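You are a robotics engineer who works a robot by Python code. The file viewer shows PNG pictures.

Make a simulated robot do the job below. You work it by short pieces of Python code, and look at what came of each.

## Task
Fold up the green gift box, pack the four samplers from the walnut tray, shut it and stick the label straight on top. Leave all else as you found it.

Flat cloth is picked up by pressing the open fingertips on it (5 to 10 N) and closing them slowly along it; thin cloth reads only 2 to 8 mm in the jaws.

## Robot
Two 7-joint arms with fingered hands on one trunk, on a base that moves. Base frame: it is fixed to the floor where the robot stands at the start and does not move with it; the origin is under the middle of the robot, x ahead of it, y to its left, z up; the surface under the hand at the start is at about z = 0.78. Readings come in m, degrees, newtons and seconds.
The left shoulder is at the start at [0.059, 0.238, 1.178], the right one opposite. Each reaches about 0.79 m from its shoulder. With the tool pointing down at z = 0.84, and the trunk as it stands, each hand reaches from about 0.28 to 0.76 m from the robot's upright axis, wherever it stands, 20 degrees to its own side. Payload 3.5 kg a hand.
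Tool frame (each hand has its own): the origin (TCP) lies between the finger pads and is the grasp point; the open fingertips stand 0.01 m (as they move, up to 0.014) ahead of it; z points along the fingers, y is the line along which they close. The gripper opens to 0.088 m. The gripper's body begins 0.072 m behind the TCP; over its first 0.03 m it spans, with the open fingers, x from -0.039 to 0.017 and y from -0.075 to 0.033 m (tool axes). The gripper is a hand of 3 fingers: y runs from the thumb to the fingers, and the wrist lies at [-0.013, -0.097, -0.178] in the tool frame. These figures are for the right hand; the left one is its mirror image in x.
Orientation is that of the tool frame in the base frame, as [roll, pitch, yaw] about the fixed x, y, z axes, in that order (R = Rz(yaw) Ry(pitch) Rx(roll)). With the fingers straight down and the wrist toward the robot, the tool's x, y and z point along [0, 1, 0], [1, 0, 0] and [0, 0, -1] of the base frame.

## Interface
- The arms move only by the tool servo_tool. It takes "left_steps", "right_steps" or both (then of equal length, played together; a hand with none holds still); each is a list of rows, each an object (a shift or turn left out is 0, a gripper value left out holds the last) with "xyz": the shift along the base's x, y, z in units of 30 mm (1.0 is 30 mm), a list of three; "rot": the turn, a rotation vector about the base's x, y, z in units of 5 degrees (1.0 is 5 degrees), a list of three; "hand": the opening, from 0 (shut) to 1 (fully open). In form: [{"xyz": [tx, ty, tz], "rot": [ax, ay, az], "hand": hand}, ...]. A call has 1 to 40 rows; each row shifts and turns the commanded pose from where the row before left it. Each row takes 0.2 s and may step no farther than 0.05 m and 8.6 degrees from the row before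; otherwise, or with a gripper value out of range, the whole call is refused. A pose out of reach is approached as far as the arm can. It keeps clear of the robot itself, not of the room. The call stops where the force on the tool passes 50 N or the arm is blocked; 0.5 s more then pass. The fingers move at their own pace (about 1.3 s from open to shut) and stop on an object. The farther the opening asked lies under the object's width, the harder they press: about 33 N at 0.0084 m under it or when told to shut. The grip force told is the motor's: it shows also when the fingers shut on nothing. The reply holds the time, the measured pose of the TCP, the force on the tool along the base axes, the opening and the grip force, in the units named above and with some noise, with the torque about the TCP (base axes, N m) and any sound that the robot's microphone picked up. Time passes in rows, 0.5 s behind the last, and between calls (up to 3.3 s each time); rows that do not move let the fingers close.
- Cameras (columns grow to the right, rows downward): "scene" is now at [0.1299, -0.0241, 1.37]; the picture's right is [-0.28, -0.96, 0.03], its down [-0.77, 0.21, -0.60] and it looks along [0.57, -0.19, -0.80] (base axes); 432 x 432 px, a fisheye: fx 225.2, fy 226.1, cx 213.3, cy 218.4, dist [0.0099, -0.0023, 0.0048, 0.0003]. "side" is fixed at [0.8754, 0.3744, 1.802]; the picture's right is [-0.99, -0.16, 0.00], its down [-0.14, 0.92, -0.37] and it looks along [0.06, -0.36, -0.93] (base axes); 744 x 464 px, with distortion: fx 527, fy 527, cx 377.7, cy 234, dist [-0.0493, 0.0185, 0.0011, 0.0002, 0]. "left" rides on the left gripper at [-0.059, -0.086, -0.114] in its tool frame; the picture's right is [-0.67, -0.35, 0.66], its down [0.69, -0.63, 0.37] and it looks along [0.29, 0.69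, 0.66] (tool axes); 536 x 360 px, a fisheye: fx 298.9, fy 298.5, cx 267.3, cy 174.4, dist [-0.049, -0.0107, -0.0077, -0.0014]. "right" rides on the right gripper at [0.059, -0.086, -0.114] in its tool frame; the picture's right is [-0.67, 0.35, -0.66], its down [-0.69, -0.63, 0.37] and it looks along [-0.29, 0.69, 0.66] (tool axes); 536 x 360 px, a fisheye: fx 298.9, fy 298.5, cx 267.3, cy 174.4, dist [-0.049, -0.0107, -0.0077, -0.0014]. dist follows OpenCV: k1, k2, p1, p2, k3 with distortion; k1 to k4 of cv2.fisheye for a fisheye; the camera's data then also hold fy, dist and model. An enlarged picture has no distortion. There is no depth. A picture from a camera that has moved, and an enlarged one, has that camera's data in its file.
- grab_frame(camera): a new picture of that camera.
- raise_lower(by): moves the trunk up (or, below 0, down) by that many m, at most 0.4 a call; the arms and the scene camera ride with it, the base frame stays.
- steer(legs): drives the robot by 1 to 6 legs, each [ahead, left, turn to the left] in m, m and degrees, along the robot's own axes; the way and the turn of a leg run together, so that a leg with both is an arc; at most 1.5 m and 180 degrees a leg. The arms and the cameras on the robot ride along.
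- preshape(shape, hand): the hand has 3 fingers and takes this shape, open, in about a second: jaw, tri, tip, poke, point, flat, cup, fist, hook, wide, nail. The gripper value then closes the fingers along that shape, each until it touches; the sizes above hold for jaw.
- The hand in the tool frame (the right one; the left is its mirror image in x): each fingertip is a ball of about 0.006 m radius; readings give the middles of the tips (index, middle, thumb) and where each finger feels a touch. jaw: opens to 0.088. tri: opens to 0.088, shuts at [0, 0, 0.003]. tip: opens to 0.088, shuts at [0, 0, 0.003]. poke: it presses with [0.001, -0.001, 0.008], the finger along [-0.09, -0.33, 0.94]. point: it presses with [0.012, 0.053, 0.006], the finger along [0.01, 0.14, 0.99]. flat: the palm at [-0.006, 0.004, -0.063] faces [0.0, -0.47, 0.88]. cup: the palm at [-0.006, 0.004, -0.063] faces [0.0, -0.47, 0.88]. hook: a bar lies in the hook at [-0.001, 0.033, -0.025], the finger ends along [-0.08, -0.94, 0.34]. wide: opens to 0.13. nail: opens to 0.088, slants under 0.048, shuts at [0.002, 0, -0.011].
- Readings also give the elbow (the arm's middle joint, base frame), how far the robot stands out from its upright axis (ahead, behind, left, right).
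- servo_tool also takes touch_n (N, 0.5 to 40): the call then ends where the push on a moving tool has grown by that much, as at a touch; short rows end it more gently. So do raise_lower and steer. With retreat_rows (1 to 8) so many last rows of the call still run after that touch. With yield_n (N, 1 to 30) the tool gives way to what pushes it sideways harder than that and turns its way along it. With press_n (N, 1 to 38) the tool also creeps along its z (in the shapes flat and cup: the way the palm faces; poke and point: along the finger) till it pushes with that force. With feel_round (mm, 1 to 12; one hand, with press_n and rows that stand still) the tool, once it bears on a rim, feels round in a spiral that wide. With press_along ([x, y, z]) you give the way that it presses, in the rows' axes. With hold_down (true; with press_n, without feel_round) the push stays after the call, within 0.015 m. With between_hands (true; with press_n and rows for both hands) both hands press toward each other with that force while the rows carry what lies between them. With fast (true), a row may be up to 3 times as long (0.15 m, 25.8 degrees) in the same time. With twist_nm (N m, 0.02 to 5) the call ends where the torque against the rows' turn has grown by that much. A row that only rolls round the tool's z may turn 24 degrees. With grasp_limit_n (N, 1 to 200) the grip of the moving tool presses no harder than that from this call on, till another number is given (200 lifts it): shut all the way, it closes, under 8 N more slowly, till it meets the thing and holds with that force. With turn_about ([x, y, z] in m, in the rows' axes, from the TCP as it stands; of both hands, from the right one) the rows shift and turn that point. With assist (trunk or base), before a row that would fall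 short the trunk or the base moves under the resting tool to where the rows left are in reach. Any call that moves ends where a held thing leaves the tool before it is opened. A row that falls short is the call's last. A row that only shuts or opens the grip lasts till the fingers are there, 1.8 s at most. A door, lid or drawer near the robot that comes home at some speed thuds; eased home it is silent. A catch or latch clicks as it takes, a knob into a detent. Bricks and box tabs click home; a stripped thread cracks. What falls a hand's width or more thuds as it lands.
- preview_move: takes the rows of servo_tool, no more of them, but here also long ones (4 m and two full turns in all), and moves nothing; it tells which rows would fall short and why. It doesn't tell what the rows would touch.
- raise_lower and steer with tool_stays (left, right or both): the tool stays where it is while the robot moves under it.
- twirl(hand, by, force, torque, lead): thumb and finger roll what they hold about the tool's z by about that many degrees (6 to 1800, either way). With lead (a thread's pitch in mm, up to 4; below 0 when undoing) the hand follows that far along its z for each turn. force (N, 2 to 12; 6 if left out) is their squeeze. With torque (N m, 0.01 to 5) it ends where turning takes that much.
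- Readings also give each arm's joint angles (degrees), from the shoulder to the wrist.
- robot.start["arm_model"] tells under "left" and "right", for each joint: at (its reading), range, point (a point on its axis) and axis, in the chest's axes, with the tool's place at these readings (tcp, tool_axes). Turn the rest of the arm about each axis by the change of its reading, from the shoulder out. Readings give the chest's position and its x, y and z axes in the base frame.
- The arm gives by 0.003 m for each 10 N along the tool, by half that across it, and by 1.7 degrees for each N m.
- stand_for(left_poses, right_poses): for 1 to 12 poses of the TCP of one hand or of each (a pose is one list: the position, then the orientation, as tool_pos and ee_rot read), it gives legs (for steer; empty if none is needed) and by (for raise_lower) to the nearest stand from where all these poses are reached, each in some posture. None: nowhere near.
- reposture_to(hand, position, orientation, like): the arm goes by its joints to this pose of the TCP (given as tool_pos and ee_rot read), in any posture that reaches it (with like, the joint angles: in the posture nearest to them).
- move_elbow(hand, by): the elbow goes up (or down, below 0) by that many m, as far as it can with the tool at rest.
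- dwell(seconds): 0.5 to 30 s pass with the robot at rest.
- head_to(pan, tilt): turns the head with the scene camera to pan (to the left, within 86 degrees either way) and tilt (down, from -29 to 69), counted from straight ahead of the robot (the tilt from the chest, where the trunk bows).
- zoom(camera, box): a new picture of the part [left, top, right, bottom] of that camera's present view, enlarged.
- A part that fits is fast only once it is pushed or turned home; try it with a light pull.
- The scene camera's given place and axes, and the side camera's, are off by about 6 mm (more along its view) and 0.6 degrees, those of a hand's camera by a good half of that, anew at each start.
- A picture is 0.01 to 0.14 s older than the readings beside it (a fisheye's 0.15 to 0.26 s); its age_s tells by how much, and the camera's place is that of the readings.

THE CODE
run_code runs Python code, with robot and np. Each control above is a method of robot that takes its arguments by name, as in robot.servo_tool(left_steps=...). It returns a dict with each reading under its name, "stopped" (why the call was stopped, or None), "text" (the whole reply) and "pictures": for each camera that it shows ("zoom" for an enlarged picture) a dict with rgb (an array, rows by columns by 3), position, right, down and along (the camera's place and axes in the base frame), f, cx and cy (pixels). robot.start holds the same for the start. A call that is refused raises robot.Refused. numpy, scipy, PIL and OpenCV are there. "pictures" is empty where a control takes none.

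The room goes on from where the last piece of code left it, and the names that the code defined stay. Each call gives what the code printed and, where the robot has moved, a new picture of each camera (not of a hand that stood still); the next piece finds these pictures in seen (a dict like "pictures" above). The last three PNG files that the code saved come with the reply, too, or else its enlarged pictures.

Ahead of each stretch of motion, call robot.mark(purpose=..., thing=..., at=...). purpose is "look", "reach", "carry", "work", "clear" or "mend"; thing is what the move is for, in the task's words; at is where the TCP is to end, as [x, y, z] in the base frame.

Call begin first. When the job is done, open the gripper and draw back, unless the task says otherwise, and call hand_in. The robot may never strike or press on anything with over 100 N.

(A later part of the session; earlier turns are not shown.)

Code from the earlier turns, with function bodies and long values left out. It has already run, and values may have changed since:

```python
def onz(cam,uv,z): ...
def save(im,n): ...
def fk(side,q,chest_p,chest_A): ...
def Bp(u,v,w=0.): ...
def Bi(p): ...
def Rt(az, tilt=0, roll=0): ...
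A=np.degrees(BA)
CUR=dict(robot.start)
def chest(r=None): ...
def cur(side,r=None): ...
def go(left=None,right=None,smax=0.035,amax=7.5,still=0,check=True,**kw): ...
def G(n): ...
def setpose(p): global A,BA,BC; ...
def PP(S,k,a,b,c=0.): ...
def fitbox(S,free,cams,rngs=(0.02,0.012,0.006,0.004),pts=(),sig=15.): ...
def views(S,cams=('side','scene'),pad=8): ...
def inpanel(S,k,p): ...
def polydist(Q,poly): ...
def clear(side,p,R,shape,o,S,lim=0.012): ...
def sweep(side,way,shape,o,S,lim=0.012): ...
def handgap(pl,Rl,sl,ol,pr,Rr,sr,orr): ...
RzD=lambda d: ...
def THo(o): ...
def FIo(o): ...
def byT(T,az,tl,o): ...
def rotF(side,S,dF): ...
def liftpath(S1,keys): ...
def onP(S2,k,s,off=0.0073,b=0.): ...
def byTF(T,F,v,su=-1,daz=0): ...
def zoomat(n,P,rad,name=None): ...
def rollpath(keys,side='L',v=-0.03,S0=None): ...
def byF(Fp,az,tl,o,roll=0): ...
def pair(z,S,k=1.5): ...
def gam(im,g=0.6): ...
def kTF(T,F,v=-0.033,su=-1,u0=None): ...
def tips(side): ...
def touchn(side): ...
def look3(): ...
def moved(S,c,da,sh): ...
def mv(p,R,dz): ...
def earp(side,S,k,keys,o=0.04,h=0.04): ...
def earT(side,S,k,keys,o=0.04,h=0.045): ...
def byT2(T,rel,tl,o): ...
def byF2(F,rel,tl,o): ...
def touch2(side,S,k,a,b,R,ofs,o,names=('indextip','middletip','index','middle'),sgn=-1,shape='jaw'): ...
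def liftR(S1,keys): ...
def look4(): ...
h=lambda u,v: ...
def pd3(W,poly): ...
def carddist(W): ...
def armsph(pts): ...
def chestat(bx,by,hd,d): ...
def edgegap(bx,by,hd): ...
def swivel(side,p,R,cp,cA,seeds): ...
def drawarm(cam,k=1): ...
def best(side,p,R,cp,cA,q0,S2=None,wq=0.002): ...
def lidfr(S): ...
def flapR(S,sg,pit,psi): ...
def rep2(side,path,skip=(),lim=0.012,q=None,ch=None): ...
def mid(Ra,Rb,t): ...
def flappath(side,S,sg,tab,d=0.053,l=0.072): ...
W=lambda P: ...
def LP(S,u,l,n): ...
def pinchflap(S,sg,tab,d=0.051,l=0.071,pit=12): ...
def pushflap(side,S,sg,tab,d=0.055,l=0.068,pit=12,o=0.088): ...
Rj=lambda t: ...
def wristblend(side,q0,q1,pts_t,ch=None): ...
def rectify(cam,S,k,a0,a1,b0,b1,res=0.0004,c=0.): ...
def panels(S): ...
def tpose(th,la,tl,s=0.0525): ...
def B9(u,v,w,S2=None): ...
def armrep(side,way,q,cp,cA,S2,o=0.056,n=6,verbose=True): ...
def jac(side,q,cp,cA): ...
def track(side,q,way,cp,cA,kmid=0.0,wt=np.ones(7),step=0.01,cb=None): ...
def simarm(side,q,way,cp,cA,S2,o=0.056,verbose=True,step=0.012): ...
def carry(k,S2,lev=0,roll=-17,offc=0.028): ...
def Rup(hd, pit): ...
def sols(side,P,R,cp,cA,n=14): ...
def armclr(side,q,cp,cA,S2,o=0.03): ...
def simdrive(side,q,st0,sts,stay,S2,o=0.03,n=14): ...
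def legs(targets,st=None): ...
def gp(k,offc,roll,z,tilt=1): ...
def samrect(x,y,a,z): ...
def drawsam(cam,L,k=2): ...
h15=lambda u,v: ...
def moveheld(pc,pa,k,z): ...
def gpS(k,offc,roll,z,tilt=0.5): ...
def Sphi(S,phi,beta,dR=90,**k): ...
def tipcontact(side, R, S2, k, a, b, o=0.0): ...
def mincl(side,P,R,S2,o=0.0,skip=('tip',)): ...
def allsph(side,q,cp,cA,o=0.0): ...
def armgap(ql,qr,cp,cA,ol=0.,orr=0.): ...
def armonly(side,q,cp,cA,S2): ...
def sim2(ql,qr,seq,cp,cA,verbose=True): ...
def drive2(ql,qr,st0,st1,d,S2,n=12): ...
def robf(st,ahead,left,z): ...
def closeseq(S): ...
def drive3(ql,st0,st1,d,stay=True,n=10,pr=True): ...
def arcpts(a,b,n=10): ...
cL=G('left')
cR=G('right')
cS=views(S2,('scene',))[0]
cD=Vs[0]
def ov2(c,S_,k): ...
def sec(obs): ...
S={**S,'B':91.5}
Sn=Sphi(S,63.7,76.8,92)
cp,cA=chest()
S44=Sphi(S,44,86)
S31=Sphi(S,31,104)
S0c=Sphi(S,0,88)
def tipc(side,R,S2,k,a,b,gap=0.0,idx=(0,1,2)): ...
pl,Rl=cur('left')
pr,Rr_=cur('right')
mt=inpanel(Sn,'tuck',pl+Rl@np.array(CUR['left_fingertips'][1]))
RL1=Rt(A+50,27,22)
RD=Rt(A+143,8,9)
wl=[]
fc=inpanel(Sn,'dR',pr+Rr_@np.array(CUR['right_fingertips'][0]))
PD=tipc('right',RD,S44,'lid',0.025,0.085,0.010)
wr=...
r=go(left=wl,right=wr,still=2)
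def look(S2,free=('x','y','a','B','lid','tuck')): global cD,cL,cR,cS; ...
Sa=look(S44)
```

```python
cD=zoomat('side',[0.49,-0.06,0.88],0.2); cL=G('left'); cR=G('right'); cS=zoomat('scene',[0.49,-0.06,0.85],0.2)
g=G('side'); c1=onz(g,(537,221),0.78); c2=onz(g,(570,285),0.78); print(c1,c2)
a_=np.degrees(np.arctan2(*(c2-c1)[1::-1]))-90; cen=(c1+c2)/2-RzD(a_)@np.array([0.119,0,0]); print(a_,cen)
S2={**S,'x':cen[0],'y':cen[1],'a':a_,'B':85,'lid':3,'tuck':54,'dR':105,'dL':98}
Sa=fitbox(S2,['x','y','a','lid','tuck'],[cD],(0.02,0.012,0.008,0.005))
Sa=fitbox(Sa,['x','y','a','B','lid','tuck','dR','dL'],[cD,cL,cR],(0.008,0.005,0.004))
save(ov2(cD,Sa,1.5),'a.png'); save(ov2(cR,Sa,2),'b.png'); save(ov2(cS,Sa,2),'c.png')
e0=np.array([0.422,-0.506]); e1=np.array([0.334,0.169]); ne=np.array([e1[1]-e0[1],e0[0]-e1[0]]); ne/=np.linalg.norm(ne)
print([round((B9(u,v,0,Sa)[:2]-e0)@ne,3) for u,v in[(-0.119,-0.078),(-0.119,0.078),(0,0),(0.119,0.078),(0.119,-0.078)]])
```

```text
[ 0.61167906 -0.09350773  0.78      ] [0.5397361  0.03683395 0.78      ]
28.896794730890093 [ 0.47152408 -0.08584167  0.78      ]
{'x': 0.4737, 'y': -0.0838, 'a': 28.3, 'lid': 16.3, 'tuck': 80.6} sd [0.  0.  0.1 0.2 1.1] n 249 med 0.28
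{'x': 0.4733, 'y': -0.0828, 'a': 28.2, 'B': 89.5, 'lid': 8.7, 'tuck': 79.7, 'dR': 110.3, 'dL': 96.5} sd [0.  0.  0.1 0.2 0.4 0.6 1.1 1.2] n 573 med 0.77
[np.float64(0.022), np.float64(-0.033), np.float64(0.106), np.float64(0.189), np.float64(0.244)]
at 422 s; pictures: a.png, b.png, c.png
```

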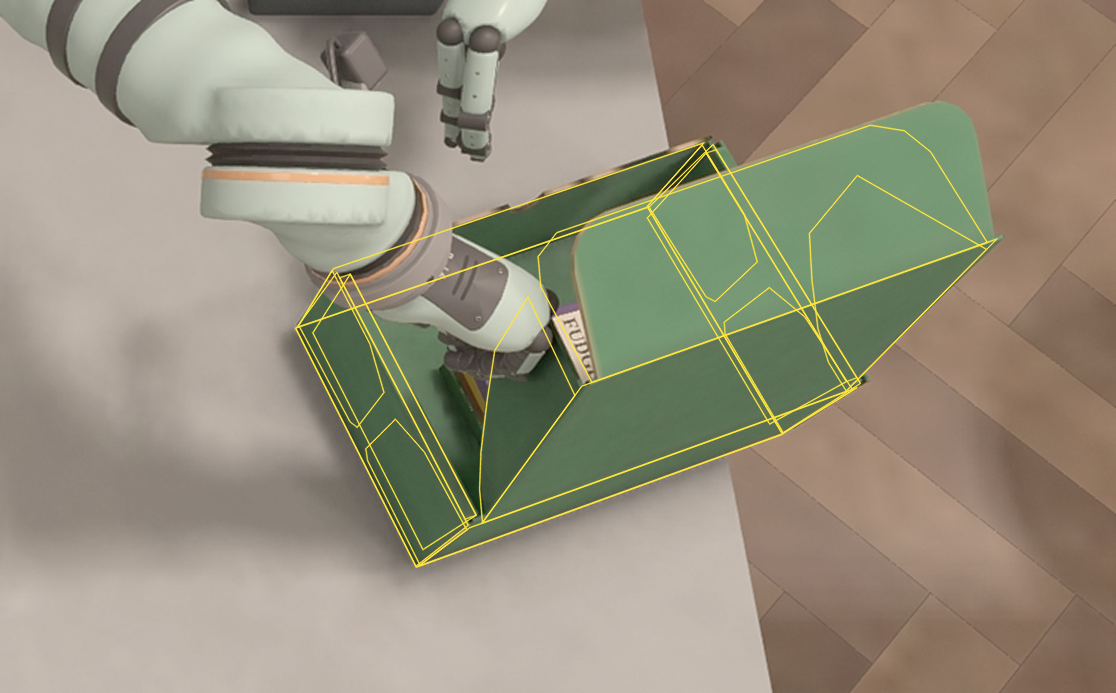

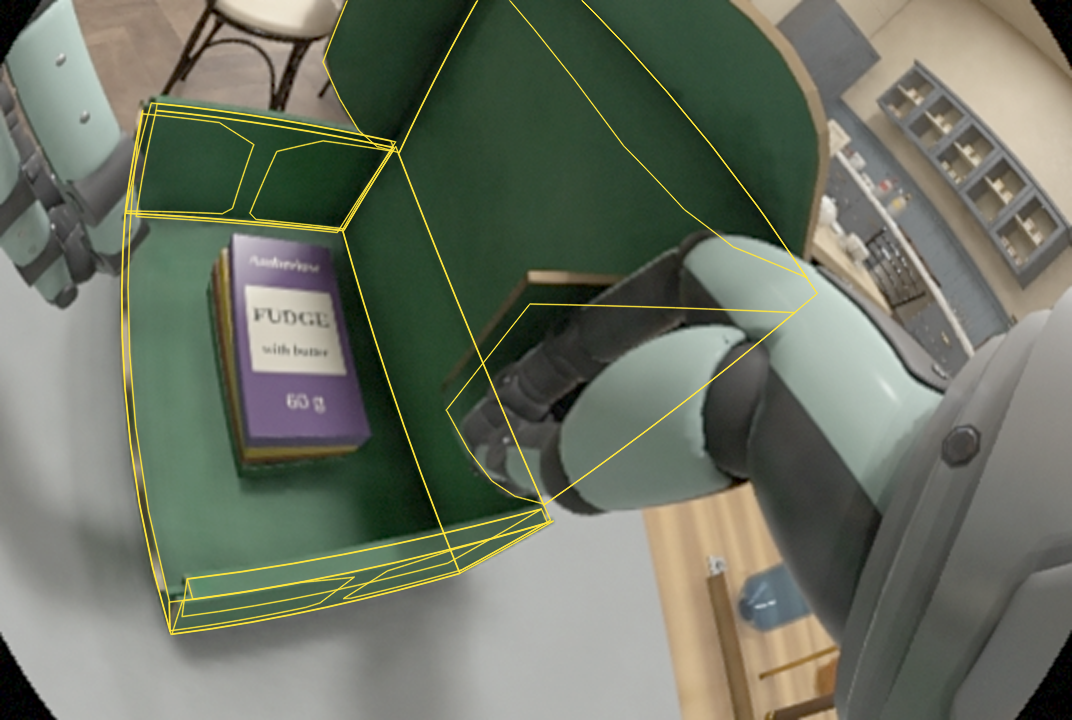

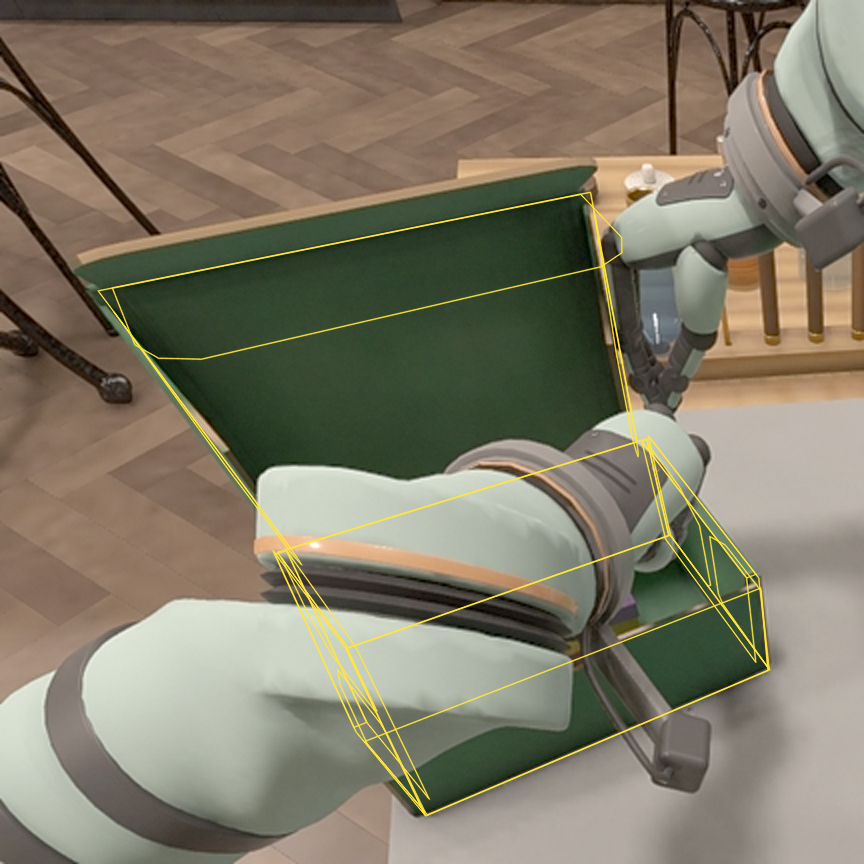

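```python
S2={**Sa,'tuck':53,'dR':112}
Sa=fitbox(S2,['x','y','a','B','lid','tuck','dR','dL'],[cD,cL,cR],(0.008,0.005,0.004),pts=[(cR,'dR',0.069,0.116,h(530,273)),(cR,'dR',0.069,0.063,h(444,386))])
S={**Sa,'dR':77}; setpose([S['x'],S['y'],np.radians(S['a'])]); print('phi',180-Sa['B']-Sa['lid'])
save(ov2(cD,Sa,1.5),'a.png'); save(ov2(cR,Sa,2),'b.png')
print(Bi(cur('left')[0]),Bi(cur('right')[0]),tips('right'))
def ontop(side,R,S2,u,dv,gap=0.0):
    # tips' centroid dv behind the crease (box v), lowered until a ball touches lid or tuck
    W_=np.array(CUR[side+'_fingertips'])@R.T; c=W_.mean(0); vc=Bi(PP(S2,'lid',0,0.151))[1]; pn=panels(S2)
    for w in np.arange(0.34,0.07,-0.0002):
        P=Bp(u,vc+dv,w)-c
        if min(polydist((P+W_-pn[k][0][:3,3])@pn[k][0][:3,:3],pn[k][1]).min() for k in('lid','tuck'))<0.0070+gap: return P
RLa=Rt(A+58,10,0); RLd=Rt(A+38,8,-9); RF=Rt(A+100,10,45); RT=Rt(A+130,27,-22)
cp,cA=chest(); seq=[]; U=0.005
Sb_={**S,'B':90}
for nm,phi,be,dv,t in[('82',82,53,-0.011,0),('70',70,56,-0.013,0.1),('58',58,59,-0.013,0.3),('48',48,62,-0.012,0.5),('43',43,57,-0.002,0.6),('41',41,54,0.012,0.7),('38',38,53,0.04,0.9)]:
    S2=Sphi(Sb_,phi,be,92); RL=mid(RLa,RLd,t); PL=ontop('left',RL,S2,U,dv)
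    Rr=(tipc('right',RF,S2,'dR',0.05,0.09,0,(0,)),RF) if phi>=58 else (Bp(0.13,-0.13,0.15),mid(RF,RT,0.5)) if phi==48 else (Bp(0.03,-0.15,0.16),RT)
    seq.append((nm,(PL,RL),Rr,S2)); print(nm,Bi(PL).round(4),mincl('left',PL,RL,S2))
for nm,phi,be,r_,s in[('p80',36,80,0.055,0.058),('p104',35,104,0.05,0.054),('d22',22,100,0.05,0.035)]:
    S2=Sphi(Sb_,phi,be,92); PL=tipc('left',RLd,S2,'lid',U,r_); PR=tipc('right',RT,S2,'tuck',U+0.01,s); seq.append((nm,(PL,RLd),(PR,RT),S2)); print(nm,Bi(PL).round(4),Bi(PR).round(4),mincl('left',PL,RLd,S2),mincl('right',PR,RT,S2))
_=sim2(CUR['left_joint angles'],CUR['right_joint angles'],[('up',(Bp(0.0,-0.09,0.28),RLa),seq[0][2],S)]+seq,cp,cA)
```

```text
{'x': 0.4733, 'y': -0.0828, 'a': 28.1, 'B': 89.9, 'lid': 8.0, 'tuck': 56.4, 'dR': 117.4, 'dL': 96.3} sd [0.  0.  0.1 0.2 0.3 1.1 0.6 1.2] n 579 med 0.65
phi 82.11703613470372
[ 0.05523712 -0.10479282  0.1512    ] [0.11011556 0.00080697 0.151     ] [[0.1017 0.0012 0.1505]
 [0.1144 0.0067 0.1469]
 [0.1091 0.0011 0.1494]]
82 [0.0064 0.0434 0.2493] (np.float64(0.012112542174598173), 'thumb')
70 [0.0063 0.0108 0.2362] (np.float64(0.019514626053665923), 'thumb')
58 [ 0.006  -0.0176  0.2175] (np.float64(0.02550237626197646), 'thumb')
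48 [ 0.0058 -0.0377  0.2012] (np.float64(0.02808511818687609), 'index')
43 [ 0.0057 -0.037   0.191 ] (np.float64(0.027761375662467835), 'thumb')
41 [ 0.0056 -0.0266  0.1859] (np.float64(0.023016207461755048), 'thumb')
38 [ 0.0053 -0.0035  0.1579] (np.float64(0.01327249250169081), 'thumb')
p80 [0.0052 0.0373 0.1231] [ 0.0164 -0.0948  0.1345] (np.float64(0.014490302293701646), 'thumb') (np.float64(0.0202762478738193), 'middle')
p104 [0.0052 0.0406 0.1194] [ 0.0164 -0.0772  0.1197] (np.float64(0.014875581903735315), 'thumb') (np.float64(0.007067754493045518), 'middle')
d22 [0.0052 0.0325 0.1093] [ 0.0164 -0.0823  0.1045] (np.float64(0.019335946300978173), 'thumb') (np.float64(0.001851361204724306), 'middle')
up      | l [94, 38, -32, 106, 98, -132, 99] e[0.28, -0.37, 1.04] [432, 133, 106, 140] | r [78, 32, -23, 63, 102, -72, 37] e[0.9, -0.27, 0.95] [115, 56, 197, 119] gap 0.128
82      | l [91, 31, -25, 77, 73, -108, 62] e[0.31, -0.36, 1.01] [475, 70, 215, 199] | r [78, 32, -23, 63, 102, -72, 37] e[0.9, -0.27, 0.95] [115, 99, 204, 119] gap 0.121
70      | l [87, 32, -25, 87, 77, -112, 67] e[0.3, -0.36, 1.0] [485, 79, 214, 187] | r [74, 33, -23, 69, 101, -70, 39] e[0.91, -0.28, 0.93] [103, 81, 206, 103] gap 0.121
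58      | l [82, 32, -24, 94, 80, -113, 68] e[0.29, -0.37, 0.97] [486, 85, 213, 174] | r [70, 34, -23, 73, 100, -69, 39] e[0.92, -0.29, 0.92] [95, 77, 209, 88] gap 0.121
48      | l [79, 33, -23, 98, 82, -112, 67] e[0.29, -0.38, 0.96] [489, 94, 211, 163] | r [57, 49, -20, 112, 89, -70, 34] e[1.02, -0.33, 0.91] [74, 86, 167, 77] gap 0.119
43      | l [77, 32, -22, 98, 82, -109, 64] e[0.28, -0.39, 0.95] [495, 92, 208, 157] | r [63, 40, -33, 127, 62, -79, 30] e[0.96, -0.3, 0.9] [80, 123, 100, 70] gap 0.068
41      | l [77, 32, -21, 95, 82, -107, 58] e[0.29, -0.39, 0.95] [501, 89, 208, 154] | r [63, 40, -33, 127, 62, -79, 30] e[0.96, -0.3, 0.9] [84, 130, 100, 70] gap 0.072
38      | l [74, 30, -19, 88, 82, -100, 45] e[0.29, -0.39, 0.93] [510, 70, 203, 141] | r [63, 40, -33, 127, 62, -79, 30] e[0.96, -0.3, 0.9] [84, 131, 100, 70] gap 0.075
p80     | l [75, 28, -17, 75, 79, -91, 30] e[0.3, -0.39, 0.93] [527, 47, 194, 132] | r [65, 34, -36, 114, 57, -70, 22] e[0.93, -0.3, 0.89] [86, 107, 77, 61] gap 0.059
p104    | l [75, 28, -17, 73, 79, -91, 29] e[0.3, -0.39, 0.93] [540, 46, 194, 131] | r [65, 32, -37, 109, 55, -66, 18] e[0.92, -0.3, 0.89] [100, 99, 69, 56] gap 0.06
d22     | l [73, 28, -17, 76, 78, -90, 30] e[0.3, -0.39, 0.92] [538, 61, 192, 125] | r [63, 32, -38, 110, 53, -65, 17] e[0.92, -0.31, 0.88] [100, 95, 53, 46] gap 0.062
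at 422 s; pictures: a.png, b.png
```

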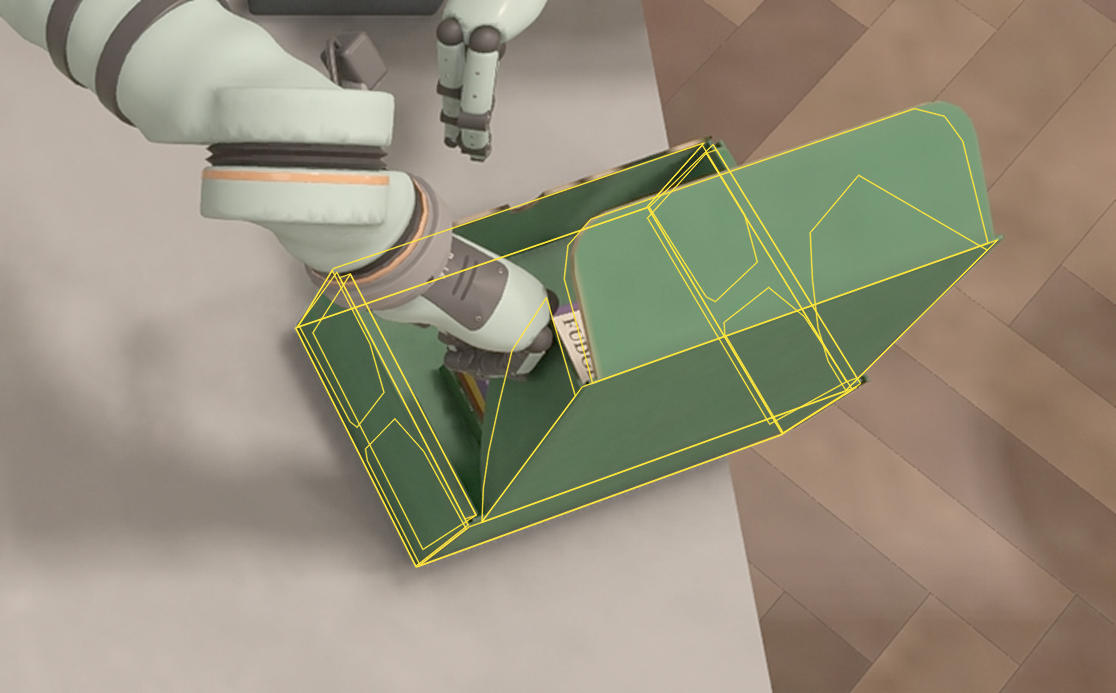

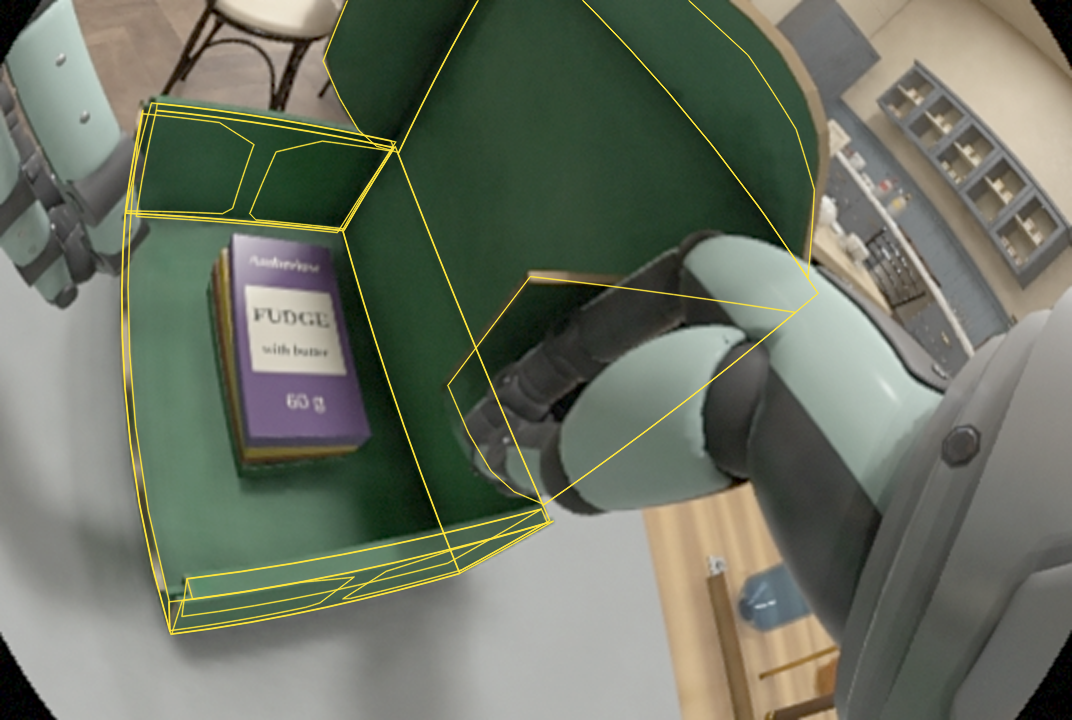

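```python
S2={**Sa,'tuck':48}; Sa=fitbox(S2,['lid','tuck'],[cD,cR,cS],(0.006,0.004)); S={**Sa,'dR':77,'B':90}
pl,Rl=cur('left'); pr,Rr_=cur('right'); tc=pr+Rr_@np.array([0.0113,0.0262,-0.0278]); fc=inpanel(Sa,'dR',tc); print(fc,Bi(tc))
S82=Sphi(S,82,Sa['tuck'],92); PL=ontop('left',RLa,S82,U,-0.011,0.004)
wl=[(Bp(0.03,-0.1,0.2),mid(Rl,RLa,0.35),None),(Bp(0.01,-0.07,0.275),mid(Rl,RLa,0.8),None),(Bp(U,-0.025,0.298),RLa,None),(Bp(U,0.022,0.288),RLa,None,1.5),(PL,RLa,None,2.5)]
dP=PP(S82,'dR',0.056,fc[1])-PP(Sa,'dR',0.056,fc[1]); print(RzD(-A)@dP)
wr=[(pr+dP,Rr_,None,4),(pr+dP,Rr_,None,6)]
sweep('left',wl,'jaw',0.0,S82,0.02); print([handgap(w_[0],w_[1],'jaw',0,pr+dP,Rr_,'jaw',0) for w_ in wl])
_=sim2(CUR['left_joint angles'],CUR['right_joint angles'],[('w',w_[:2],wr[0][:2],S82) for w_ in wl],cp,cA)
```

```text
{'lid': 8.2, 'tuck': 51.6} sd [0.1 0.2] n 607 med 0.82
[ 0.05380321  0.11251908 -0.0056186 ] [0.09055508 0.01254831 0.18365729]
[ 0.02379013 -0.00625506 -0.0008107 ]
left {'indextip/tuck': (7, np.float64(5.0)), 'middletip/tuck': (11, np.float64(5.0)), 'thumbtip/tuck': (3, np.float64(5.0)), 'thumb/tuck': (12, np.float64(5.0)), 'indextip/lid': (18, np.float64(5.0)), 'middletip/lid': (16, np.float64(5.0))}
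[('index', 'cam', np.float64(0.1)), ('indextip', 'index', np.float64(0.128)), ('indextip', 'index', np.float64(0.129)), ('indextip', 'index', np.float64(0.122)), ('indextip', 'index', np.float64(0.111))]
w       | l [80, 34, -38, 117, 66, -114, 76] e[0.29, -0.38, 0.96] [433, 134, 105, 141] | r [88, 30, -26, 53, 109, -93, 0] e[0.86, -0.26, 1.0] [144, 65, 201, 165] gap 0.1
w       | l [91, 36, -31, 104, 87, -125, 86] e[0.29, -0.37, 1.02] [451, 135, 178, 169] | r [88, 30, -26, 53, 109, -93, 0] e[0.86, -0.26, 1.0] [144, 76, 204, 165] gap 0.128
w       | l [96, 35, -28, 90, 88, -123, 81] e[0.3, -0.36, 1.04] [473, 134, 229, 213] | r [88, 30, -26, 53, 109, -93, 0] e[0.86, -0.26, 1.0] [144, 76, 204, 165] gap 0.129
w       | l [95, 33, -26, 80, 80, -114, 68] e[0.31, -0.36, 1.04] [488, 110, 226, 216] | r [88, 30, -26, 53, 109, -93, 0] e[0.86, -0.26, 1.0] [144, 76, 204, 165] gap 0.122
w       | l [92, 32, -26, 77, 75, -107, 62] e[0.31, -0.36, 1.02] [493, 73, 220, 208] | r [88, 30, -26, 53, 109, -93, 0] e[0.86, -0.26, 1.0] [144, 76, 204, 165] gap 0.111
at 422 s; pictures: none, as the robot has not moved
```

```python
def foll(phi): return pr+PP(Sphi(S,phi,53,92),'dR',0.054,0.104)-PP(Sa,'dR',0.054,fc[1])
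wl=[(Bp(0.03,-0.1,0.2),mid(Rl,RLa,0.35),None,2),(Bp(0.01,-0.07,0.275),mid(Rl,RLa,0.8),None,3),(Bp(U,-0.025,0.298),RLa,None,2),(Bp(U,0.022,0.288),RLa,None,2),(ontop('left',RLa,S82,U,-0.011,0.002),RLa,None,3)]
wr=[(foll(82),Rr_,None,5),(foll(82),Rr_,None,7)]
for phi,be,dv,t,n in[(76,54,-0.012,0.05,2),(68,56,-0.013,0.15,2),(59,58,-0.013,0.3,3)]:
    S2=Sphi(S,phi,be,92); RL=mid(RLa,RLd,t); wl.append((ontop('left',RL,S2,U,dv),RL,None,n)); wr.append((foll(phi),Rr_,None,n)); print(Bi(wl[-1][0]).round(4),Bi(wr[-1][0]).round(4))
print({a+'/'+b:round(v*1000) for (a,b),v in clear('right',wr[-1][0],Rr_,'jaw',0.0,S2,0.025).items()})
robot.mark(purpose='mend',thing='lid of the box (sprang back up; lower it again)',at=[float(v) for v in wl[-1][0]])
r=go(left=wl,right=wr,smax=0.04,amax=8,still=2)
Sa=look(S2,('x','y','a','B','lid','tuck','dR')); print(RzD(-A)@np.array(r['left_mean force']),RzD(-A)@np.array(r['right_mean force']),inpanel(Sa,'tuck',cur('left')[0]),r.get('left_touch'),r.get('right_touch'))
```

```text
[0.0063 0.0269 0.2438] [ 0.1331 -0.0136  0.1342]
[0.0062 0.0058 0.2336] [ 0.1331 -0.0251  0.1225]
[ 0.006  -0.0154  0.2191] [ 0.1331 -0.0359  0.1077]
{'indextip/eFR': 24, 'palm/dR': 17, 'index/dR': -4, 'indextip/dR': 8, 'middle/dR': 6, 'middletip/dR': 18, 'indextip/oR': 17, 'middletip/oR': 20, 'thumbtip/oR': 21, 'indextip/sR': 17, 'middletip/sR': 20, 'thumbtip/sR': 21, 'indextip/iR': 20, 'middletip/iR': 24}
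t 426.6 stopped: None
   left_mean force : [0.34, -0.47, 4.06]
   right_mean force : [0.16, 0.14, -0.03]
   left joints allow a turn about the tool's z of : [110.0, -110.0]
   right joints allow a turn about the tool's z of : [150.0, -40.0]
   left [0.4861, -0.0945, 1.0012] box [ 0.0058 -0.0163  0.2212] rot [170.6, 2.2, 169.9] F [0.4, -0.5, 3.8] open 0.0 grip 16.1 q [84.3, 35.1, -26.9, 94.3, 81.7, -111.0, 69.6]
   right [0.6096, -0.051, 0.8884] box [ 0.1352 -0.0362  0.1084] rot [171.7, -9.1, -108.5] F [0.6, -0.8, -0.4] open 0.0 grip 15.2 q [77.6, 33.6, -26.3, 68.4, 106.7, -90.4, 4.0]
{'x': 0.4729, 'y': -0.0824, 'a': 28.2, 'B': 89.5, 'lid': 31.0, 'tuck': 46.9, 'dR': 95.3} sd [ 0.   0.   0.1  0.2  0.3  1.1 15.5] n 542 med 0.63
phi 59.5 [('hinge', array([0.0792, 0.0793])), ('crease', array([0.0025, 0.2094])), ('tip', array([-0.0677,  0.2251])), ('Ftop', array([-0.081 ,  0.0775]))]
[ 0.07820467 -0.57479042  4.06      ] [ 0.20711064  0.04801232 -0.03      ] [ 0.00592522  0.02099262 -0.00743232] None None
at 427 s; pictures: scene, right, left, side, a.png, b.png, c.png
```

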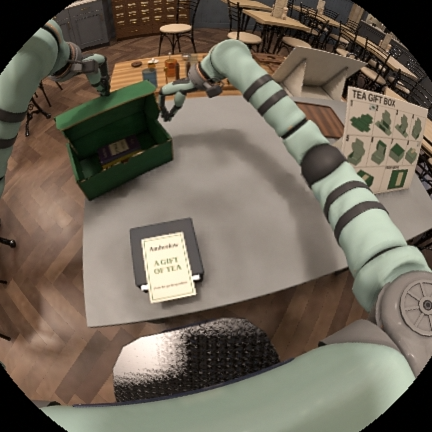

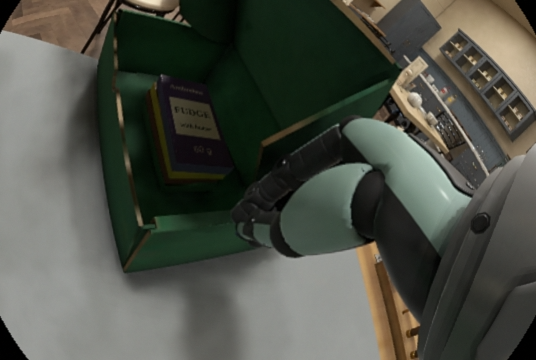

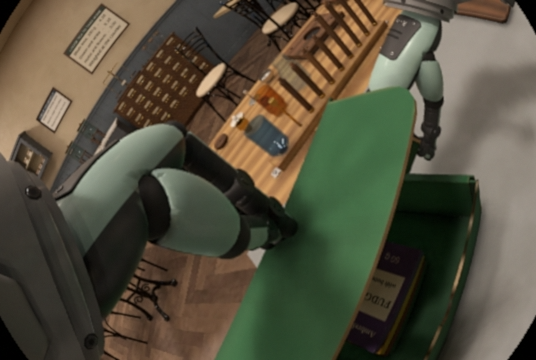

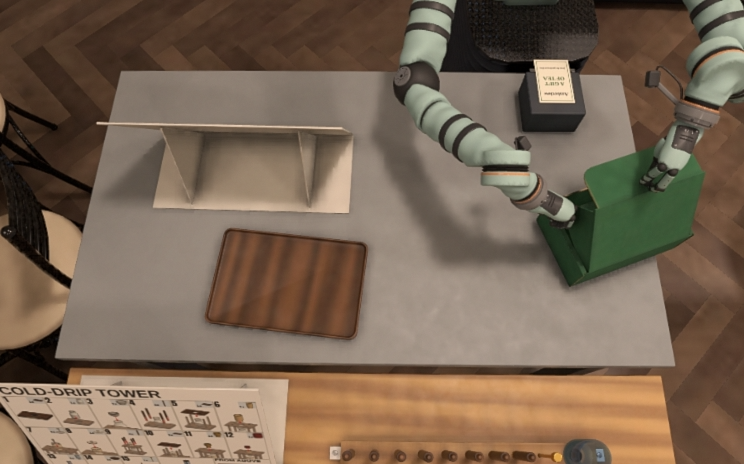

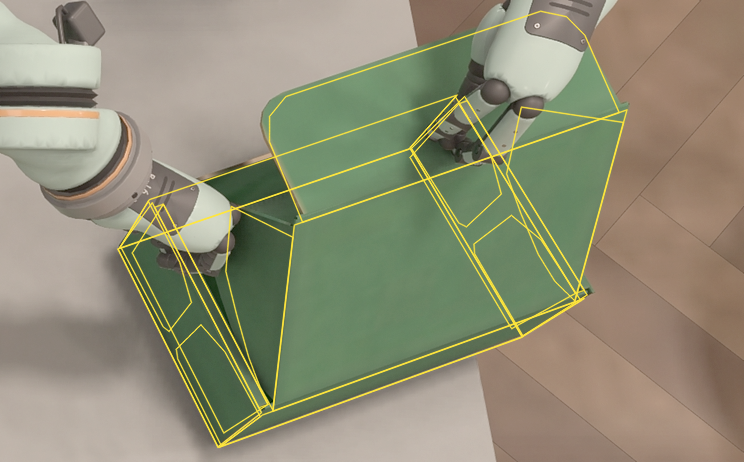

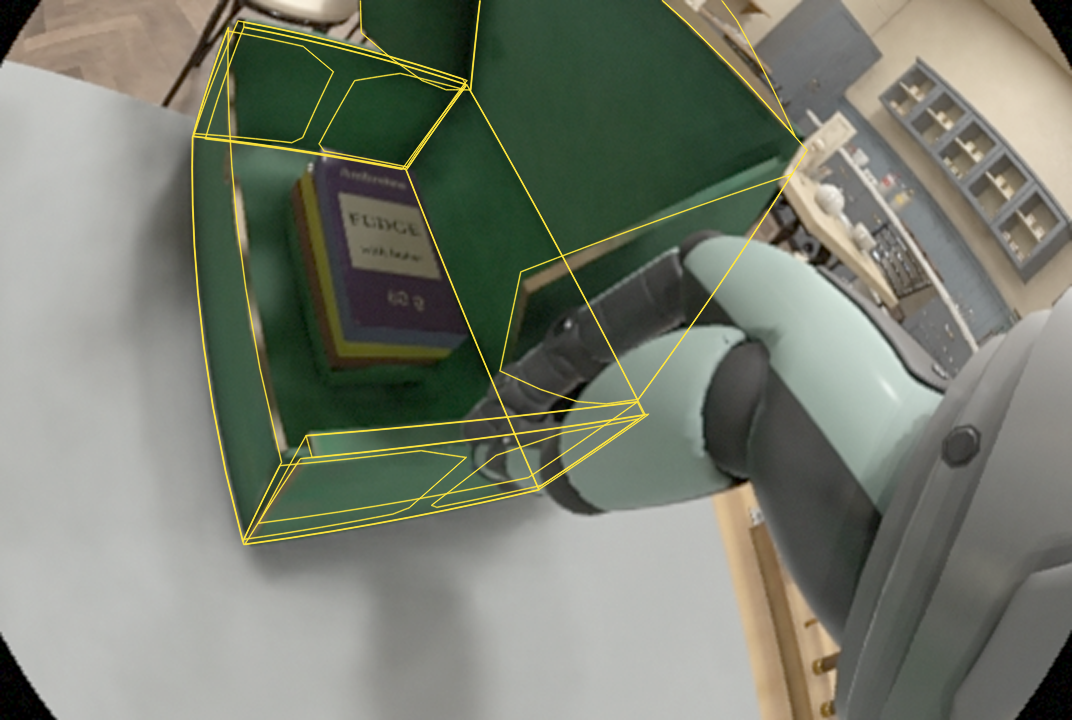

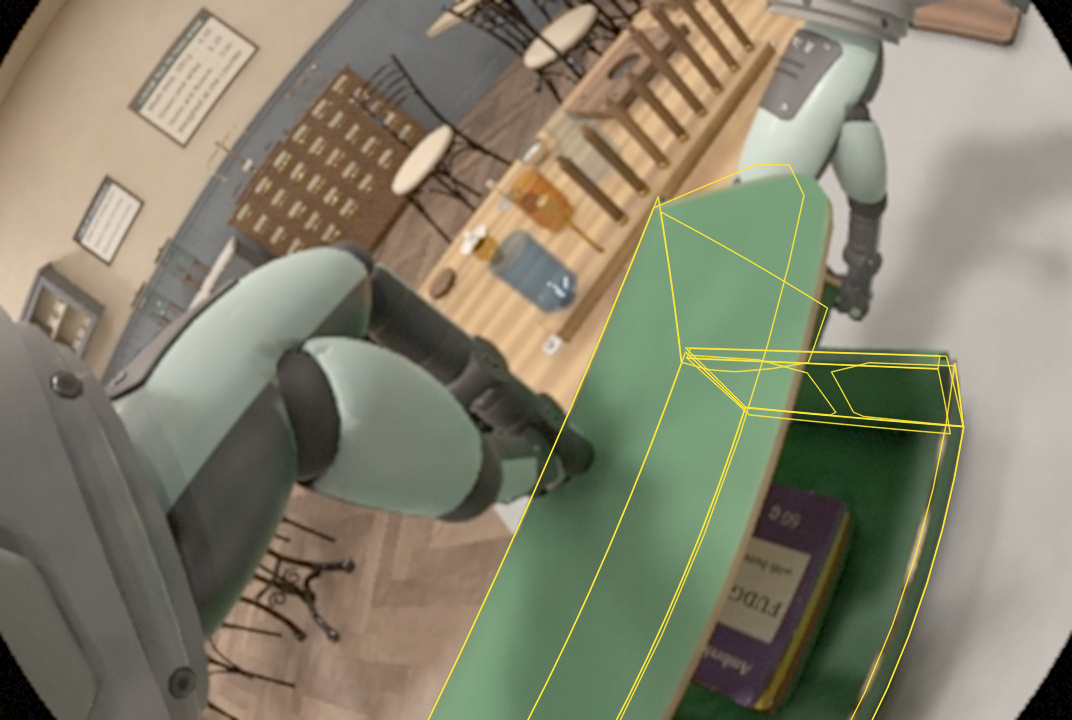

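```python
S={**S,'x':0.4731,'y':-0.0826,'a':28.15}; setpose([S['x'],S['y'],np.radians(S['a'])])
pl,Rl=cur('left'); pr,Rr_=cur('right'); RT=Rt(A+140,26,-28)
print(Bi(ontop('left',Rl,Sphi(S,59.5,56,92),U,-0.016)))
wl=[]
for phi,be,dv,t,n in[(52,57,-0.014,0.3,3),(44,58,-0.012,0.6,3),(37,58,-0.010,0.8,3)]:
    S2=Sphi(S,phi,be,92); RL=mid(Rl,RLd,t); wl.append((ontop('left',RL,S2,U,dv),RL,None,n)); print(Bi(wl[-1][0]).round(4))
wr=[(Bp(0.14,-0.055,0.106),Rr_,None,2.5),(Bp(0.155,-0.10,0.125),mid(Rr_,RT,0.3),None,3),(Bp(0.14,-0.14,0.16),mid(Rr_,RT,0.7),None,3.5)]
sweep('right',wr,'jaw',0.0,S2,0.03)
S35=Sphi(S,35,104,92); S22=Sphi(S,22,100,92); PRa=tipc('right',RT,S35,'tuck',U+0.01,0.054); print(mincl('right',PRa,RT,S35),mincl('right',tipc('right',RT,S22,'tuck',U+0.01,0.035),RT,S22),np.array(CUR['right_fingertips'])@RT.T@RzD(A))
_=sim2(CUR['left_joint angles'],CUR['right_joint angles'],[('w',a_[:2],b_[:2],S2) for a_,b_ in zip(wl,wr)]+[('t',None,(tipc('right',RT,S2,'tuck',U+0.012,0.056,0.004),RT),S2),('p',(tipc('left',RLd,S35,'lid',U,0.055),RLd),(PRa,RT),S35)],cp,cA)
robot.mark(purpose='work',thing='lid of the box (lower it)',at=[float(v) for v in wl[-1][0]])
r=go(left=wl,right=wr,still=2)
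Sa=look(S2); print(RzD(-A)@np.array(r['left_mean force']),RzD(-A)@np.array(r['right_mean force']),inpanel(Sa,'tuck',cur('left')[0]),r.get('left_touch'),r.get('right_touch'))
```

```text
[ 0.00571952 -0.01741463  0.22020097]
[ 0.0055 -0.0317  0.2083]
[ 0.0052 -0.0453  0.194 ]
[ 0.0051 -0.0553  0.1804]
right {'indextip/eFR': (25, np.float64(0.9)), 'middletip/eFR': (28, np.float64(0.3)), 'thumbtip/eFR': (29, np.float64(0.0)), 'palm/lid': (19, np.float64(0.0)), 'index/lid': (1, np.float64(0.0)), 'indextip/lid': (25, np.float64(0.0)), 'middle/lid': (8, np.float64(0.0)), 'middletip/lid': (28, np.float64(0.0)), 'palm/tuck': (25, np.float64(0.3)), 'index/tuck': (15, np.float64(0.3)), 'palm/dR': (19, np.float64(0.0)), 'index/dR': (-3, np.float64(0.0)), 'indextip/dR': (9, np.float64(0.0)), 'middle/dR': (7, np.float64(0.0)), 'middletip/dR': (18, np.float64(0.0)), 'thumb/dR': (30, np.float64(0.0)), 'thumbtip/dR': (22, np.float64(0.0)), 'indextip/oR': (18, np.float64(0.6)), 'middletip/oR': (22, np.float64(0.0)), 'thumbtip/oR': (23, np.float64(0.0)), 'indextip/sR': (18, np.float64(0.6)), 'middletip/sR': (22, np.float64(0.0)), 'thumbtip/sR': (23, np.float64(0.0)), 'indextip/iR': (21, np.float64(0.0)), 'middletip/iR': (26, np.float64(0.0)), 'thumbtip/iR': (27, np.float64(0.0)), 'middle/tuck': (26, np.float64(2.2))}
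(np.float64(0.011586017940537345), 'middle') (np.float64(0.00671063166810063), 'middle') [[-8.14422274e-03 -2.73456875e-05 -2.25629966e-03]
 [ 3.43118958e-03  7.46173205e-03  1.50316098e-03]
 [-8.61074946e-04  1.18017555e-03 -1.29835882e-03]]
w       | l [81, 35, -26, 97, 83, -108, 66] e[0.28, -0.38, 0.97] [491, 117, 219, 180] | r [75, 36, -26, 73, 107, -90, 6] e[0.92, -0.28, 0.94] [100, 83, 206, 111] gap 0.111
w       | l [78, 35, -24, 99, 85, -106, 63] e[0.27, -0.39, 0.96] [498, 111, 218, 171] | r [65, 43, -21, 94, 103, -86, 4] e[0.98, -0.3, 0.92] [75, 92, 187, 88] gap 0.118
w       | l [75, 35, -24, 100, 86, -104, 60] e[0.27, -0.39, 0.94] [506, 99, 211, 163] | r [57, 46, -15, 114, 95, -81, 1] e[1.0, -0.32, 0.9] [75, 124, 172, 71] gap 0.116
t       | r [63, 29, -26, 114, 69, -77, 3] e[0.91, -0.31, 0.88] [81, 100, 98, 46] gap 0.017
p       | l [75, 30, -20, 75, 81, -89, 31] e[0.29, -0.39, 0.93] [512, 49, 200, 139] | r [60, 26, -28, 107, 65, -70, -5] e[0.9, -0.32, 0.86] [112, 96, 69, 27] gap 0.061
t 429.9 stopped: None
   left_mean force : [0.91, -1.1, 2.98]
   right_mean force : [0.58, 0.27, 0.32]
   left joints allow a turn about the tool's z of : [110.0, -120.0]
   right joints allow a turn about the tool's z of : [130.0, -240.0]
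   left [0.5039, -0.1277, 0.9607] box [ 0.0059 -0.0543  0.1807] rot [172.0, 7.8, 159.3] F [2.3, -1.2, 3.6] open 0.0 grip 16.3 q [75.3, 34.7, -23.0, 100.8, 86.6, -106.0, 61.4]
   right [0.6641, -0.1398, 0.939] box [ 0.1414 -0.1405  0.159 ] rot [159.4, 16.5, -102.7] F [-0.1, 0.5, 0.1] open 0.0 grip 15.3 q [57.3, 46.3, -14.4, 114.6, 95.5, -82.2, 2.8]
{'x': 0.4723, 'y': -0.0824, 'a': 27.8, 'B': 90.0, 'lid': 53.2, 'tuck': 49.1} sd [0.  0.  0.  0.1 0.2 0.3] n 640 med 0.53
phi 36.8 [('hinge', array([0.0786, 0.0793])), ('crease', array([-0.0423,  0.1698])), ('tip', array([-0.1126,  0.1544])), ('Ftop', array([-0.0809,  0.0775]))]
[ 0.28340145 -1.39920821  2.98      ] [ 0.63877599 -0.03557009  0.32      ] [ 0.00679215  0.00936689 -0.01320906] None None
at 431 s; pictures: scene, right, left, side, a.png, b.png, c.png
```

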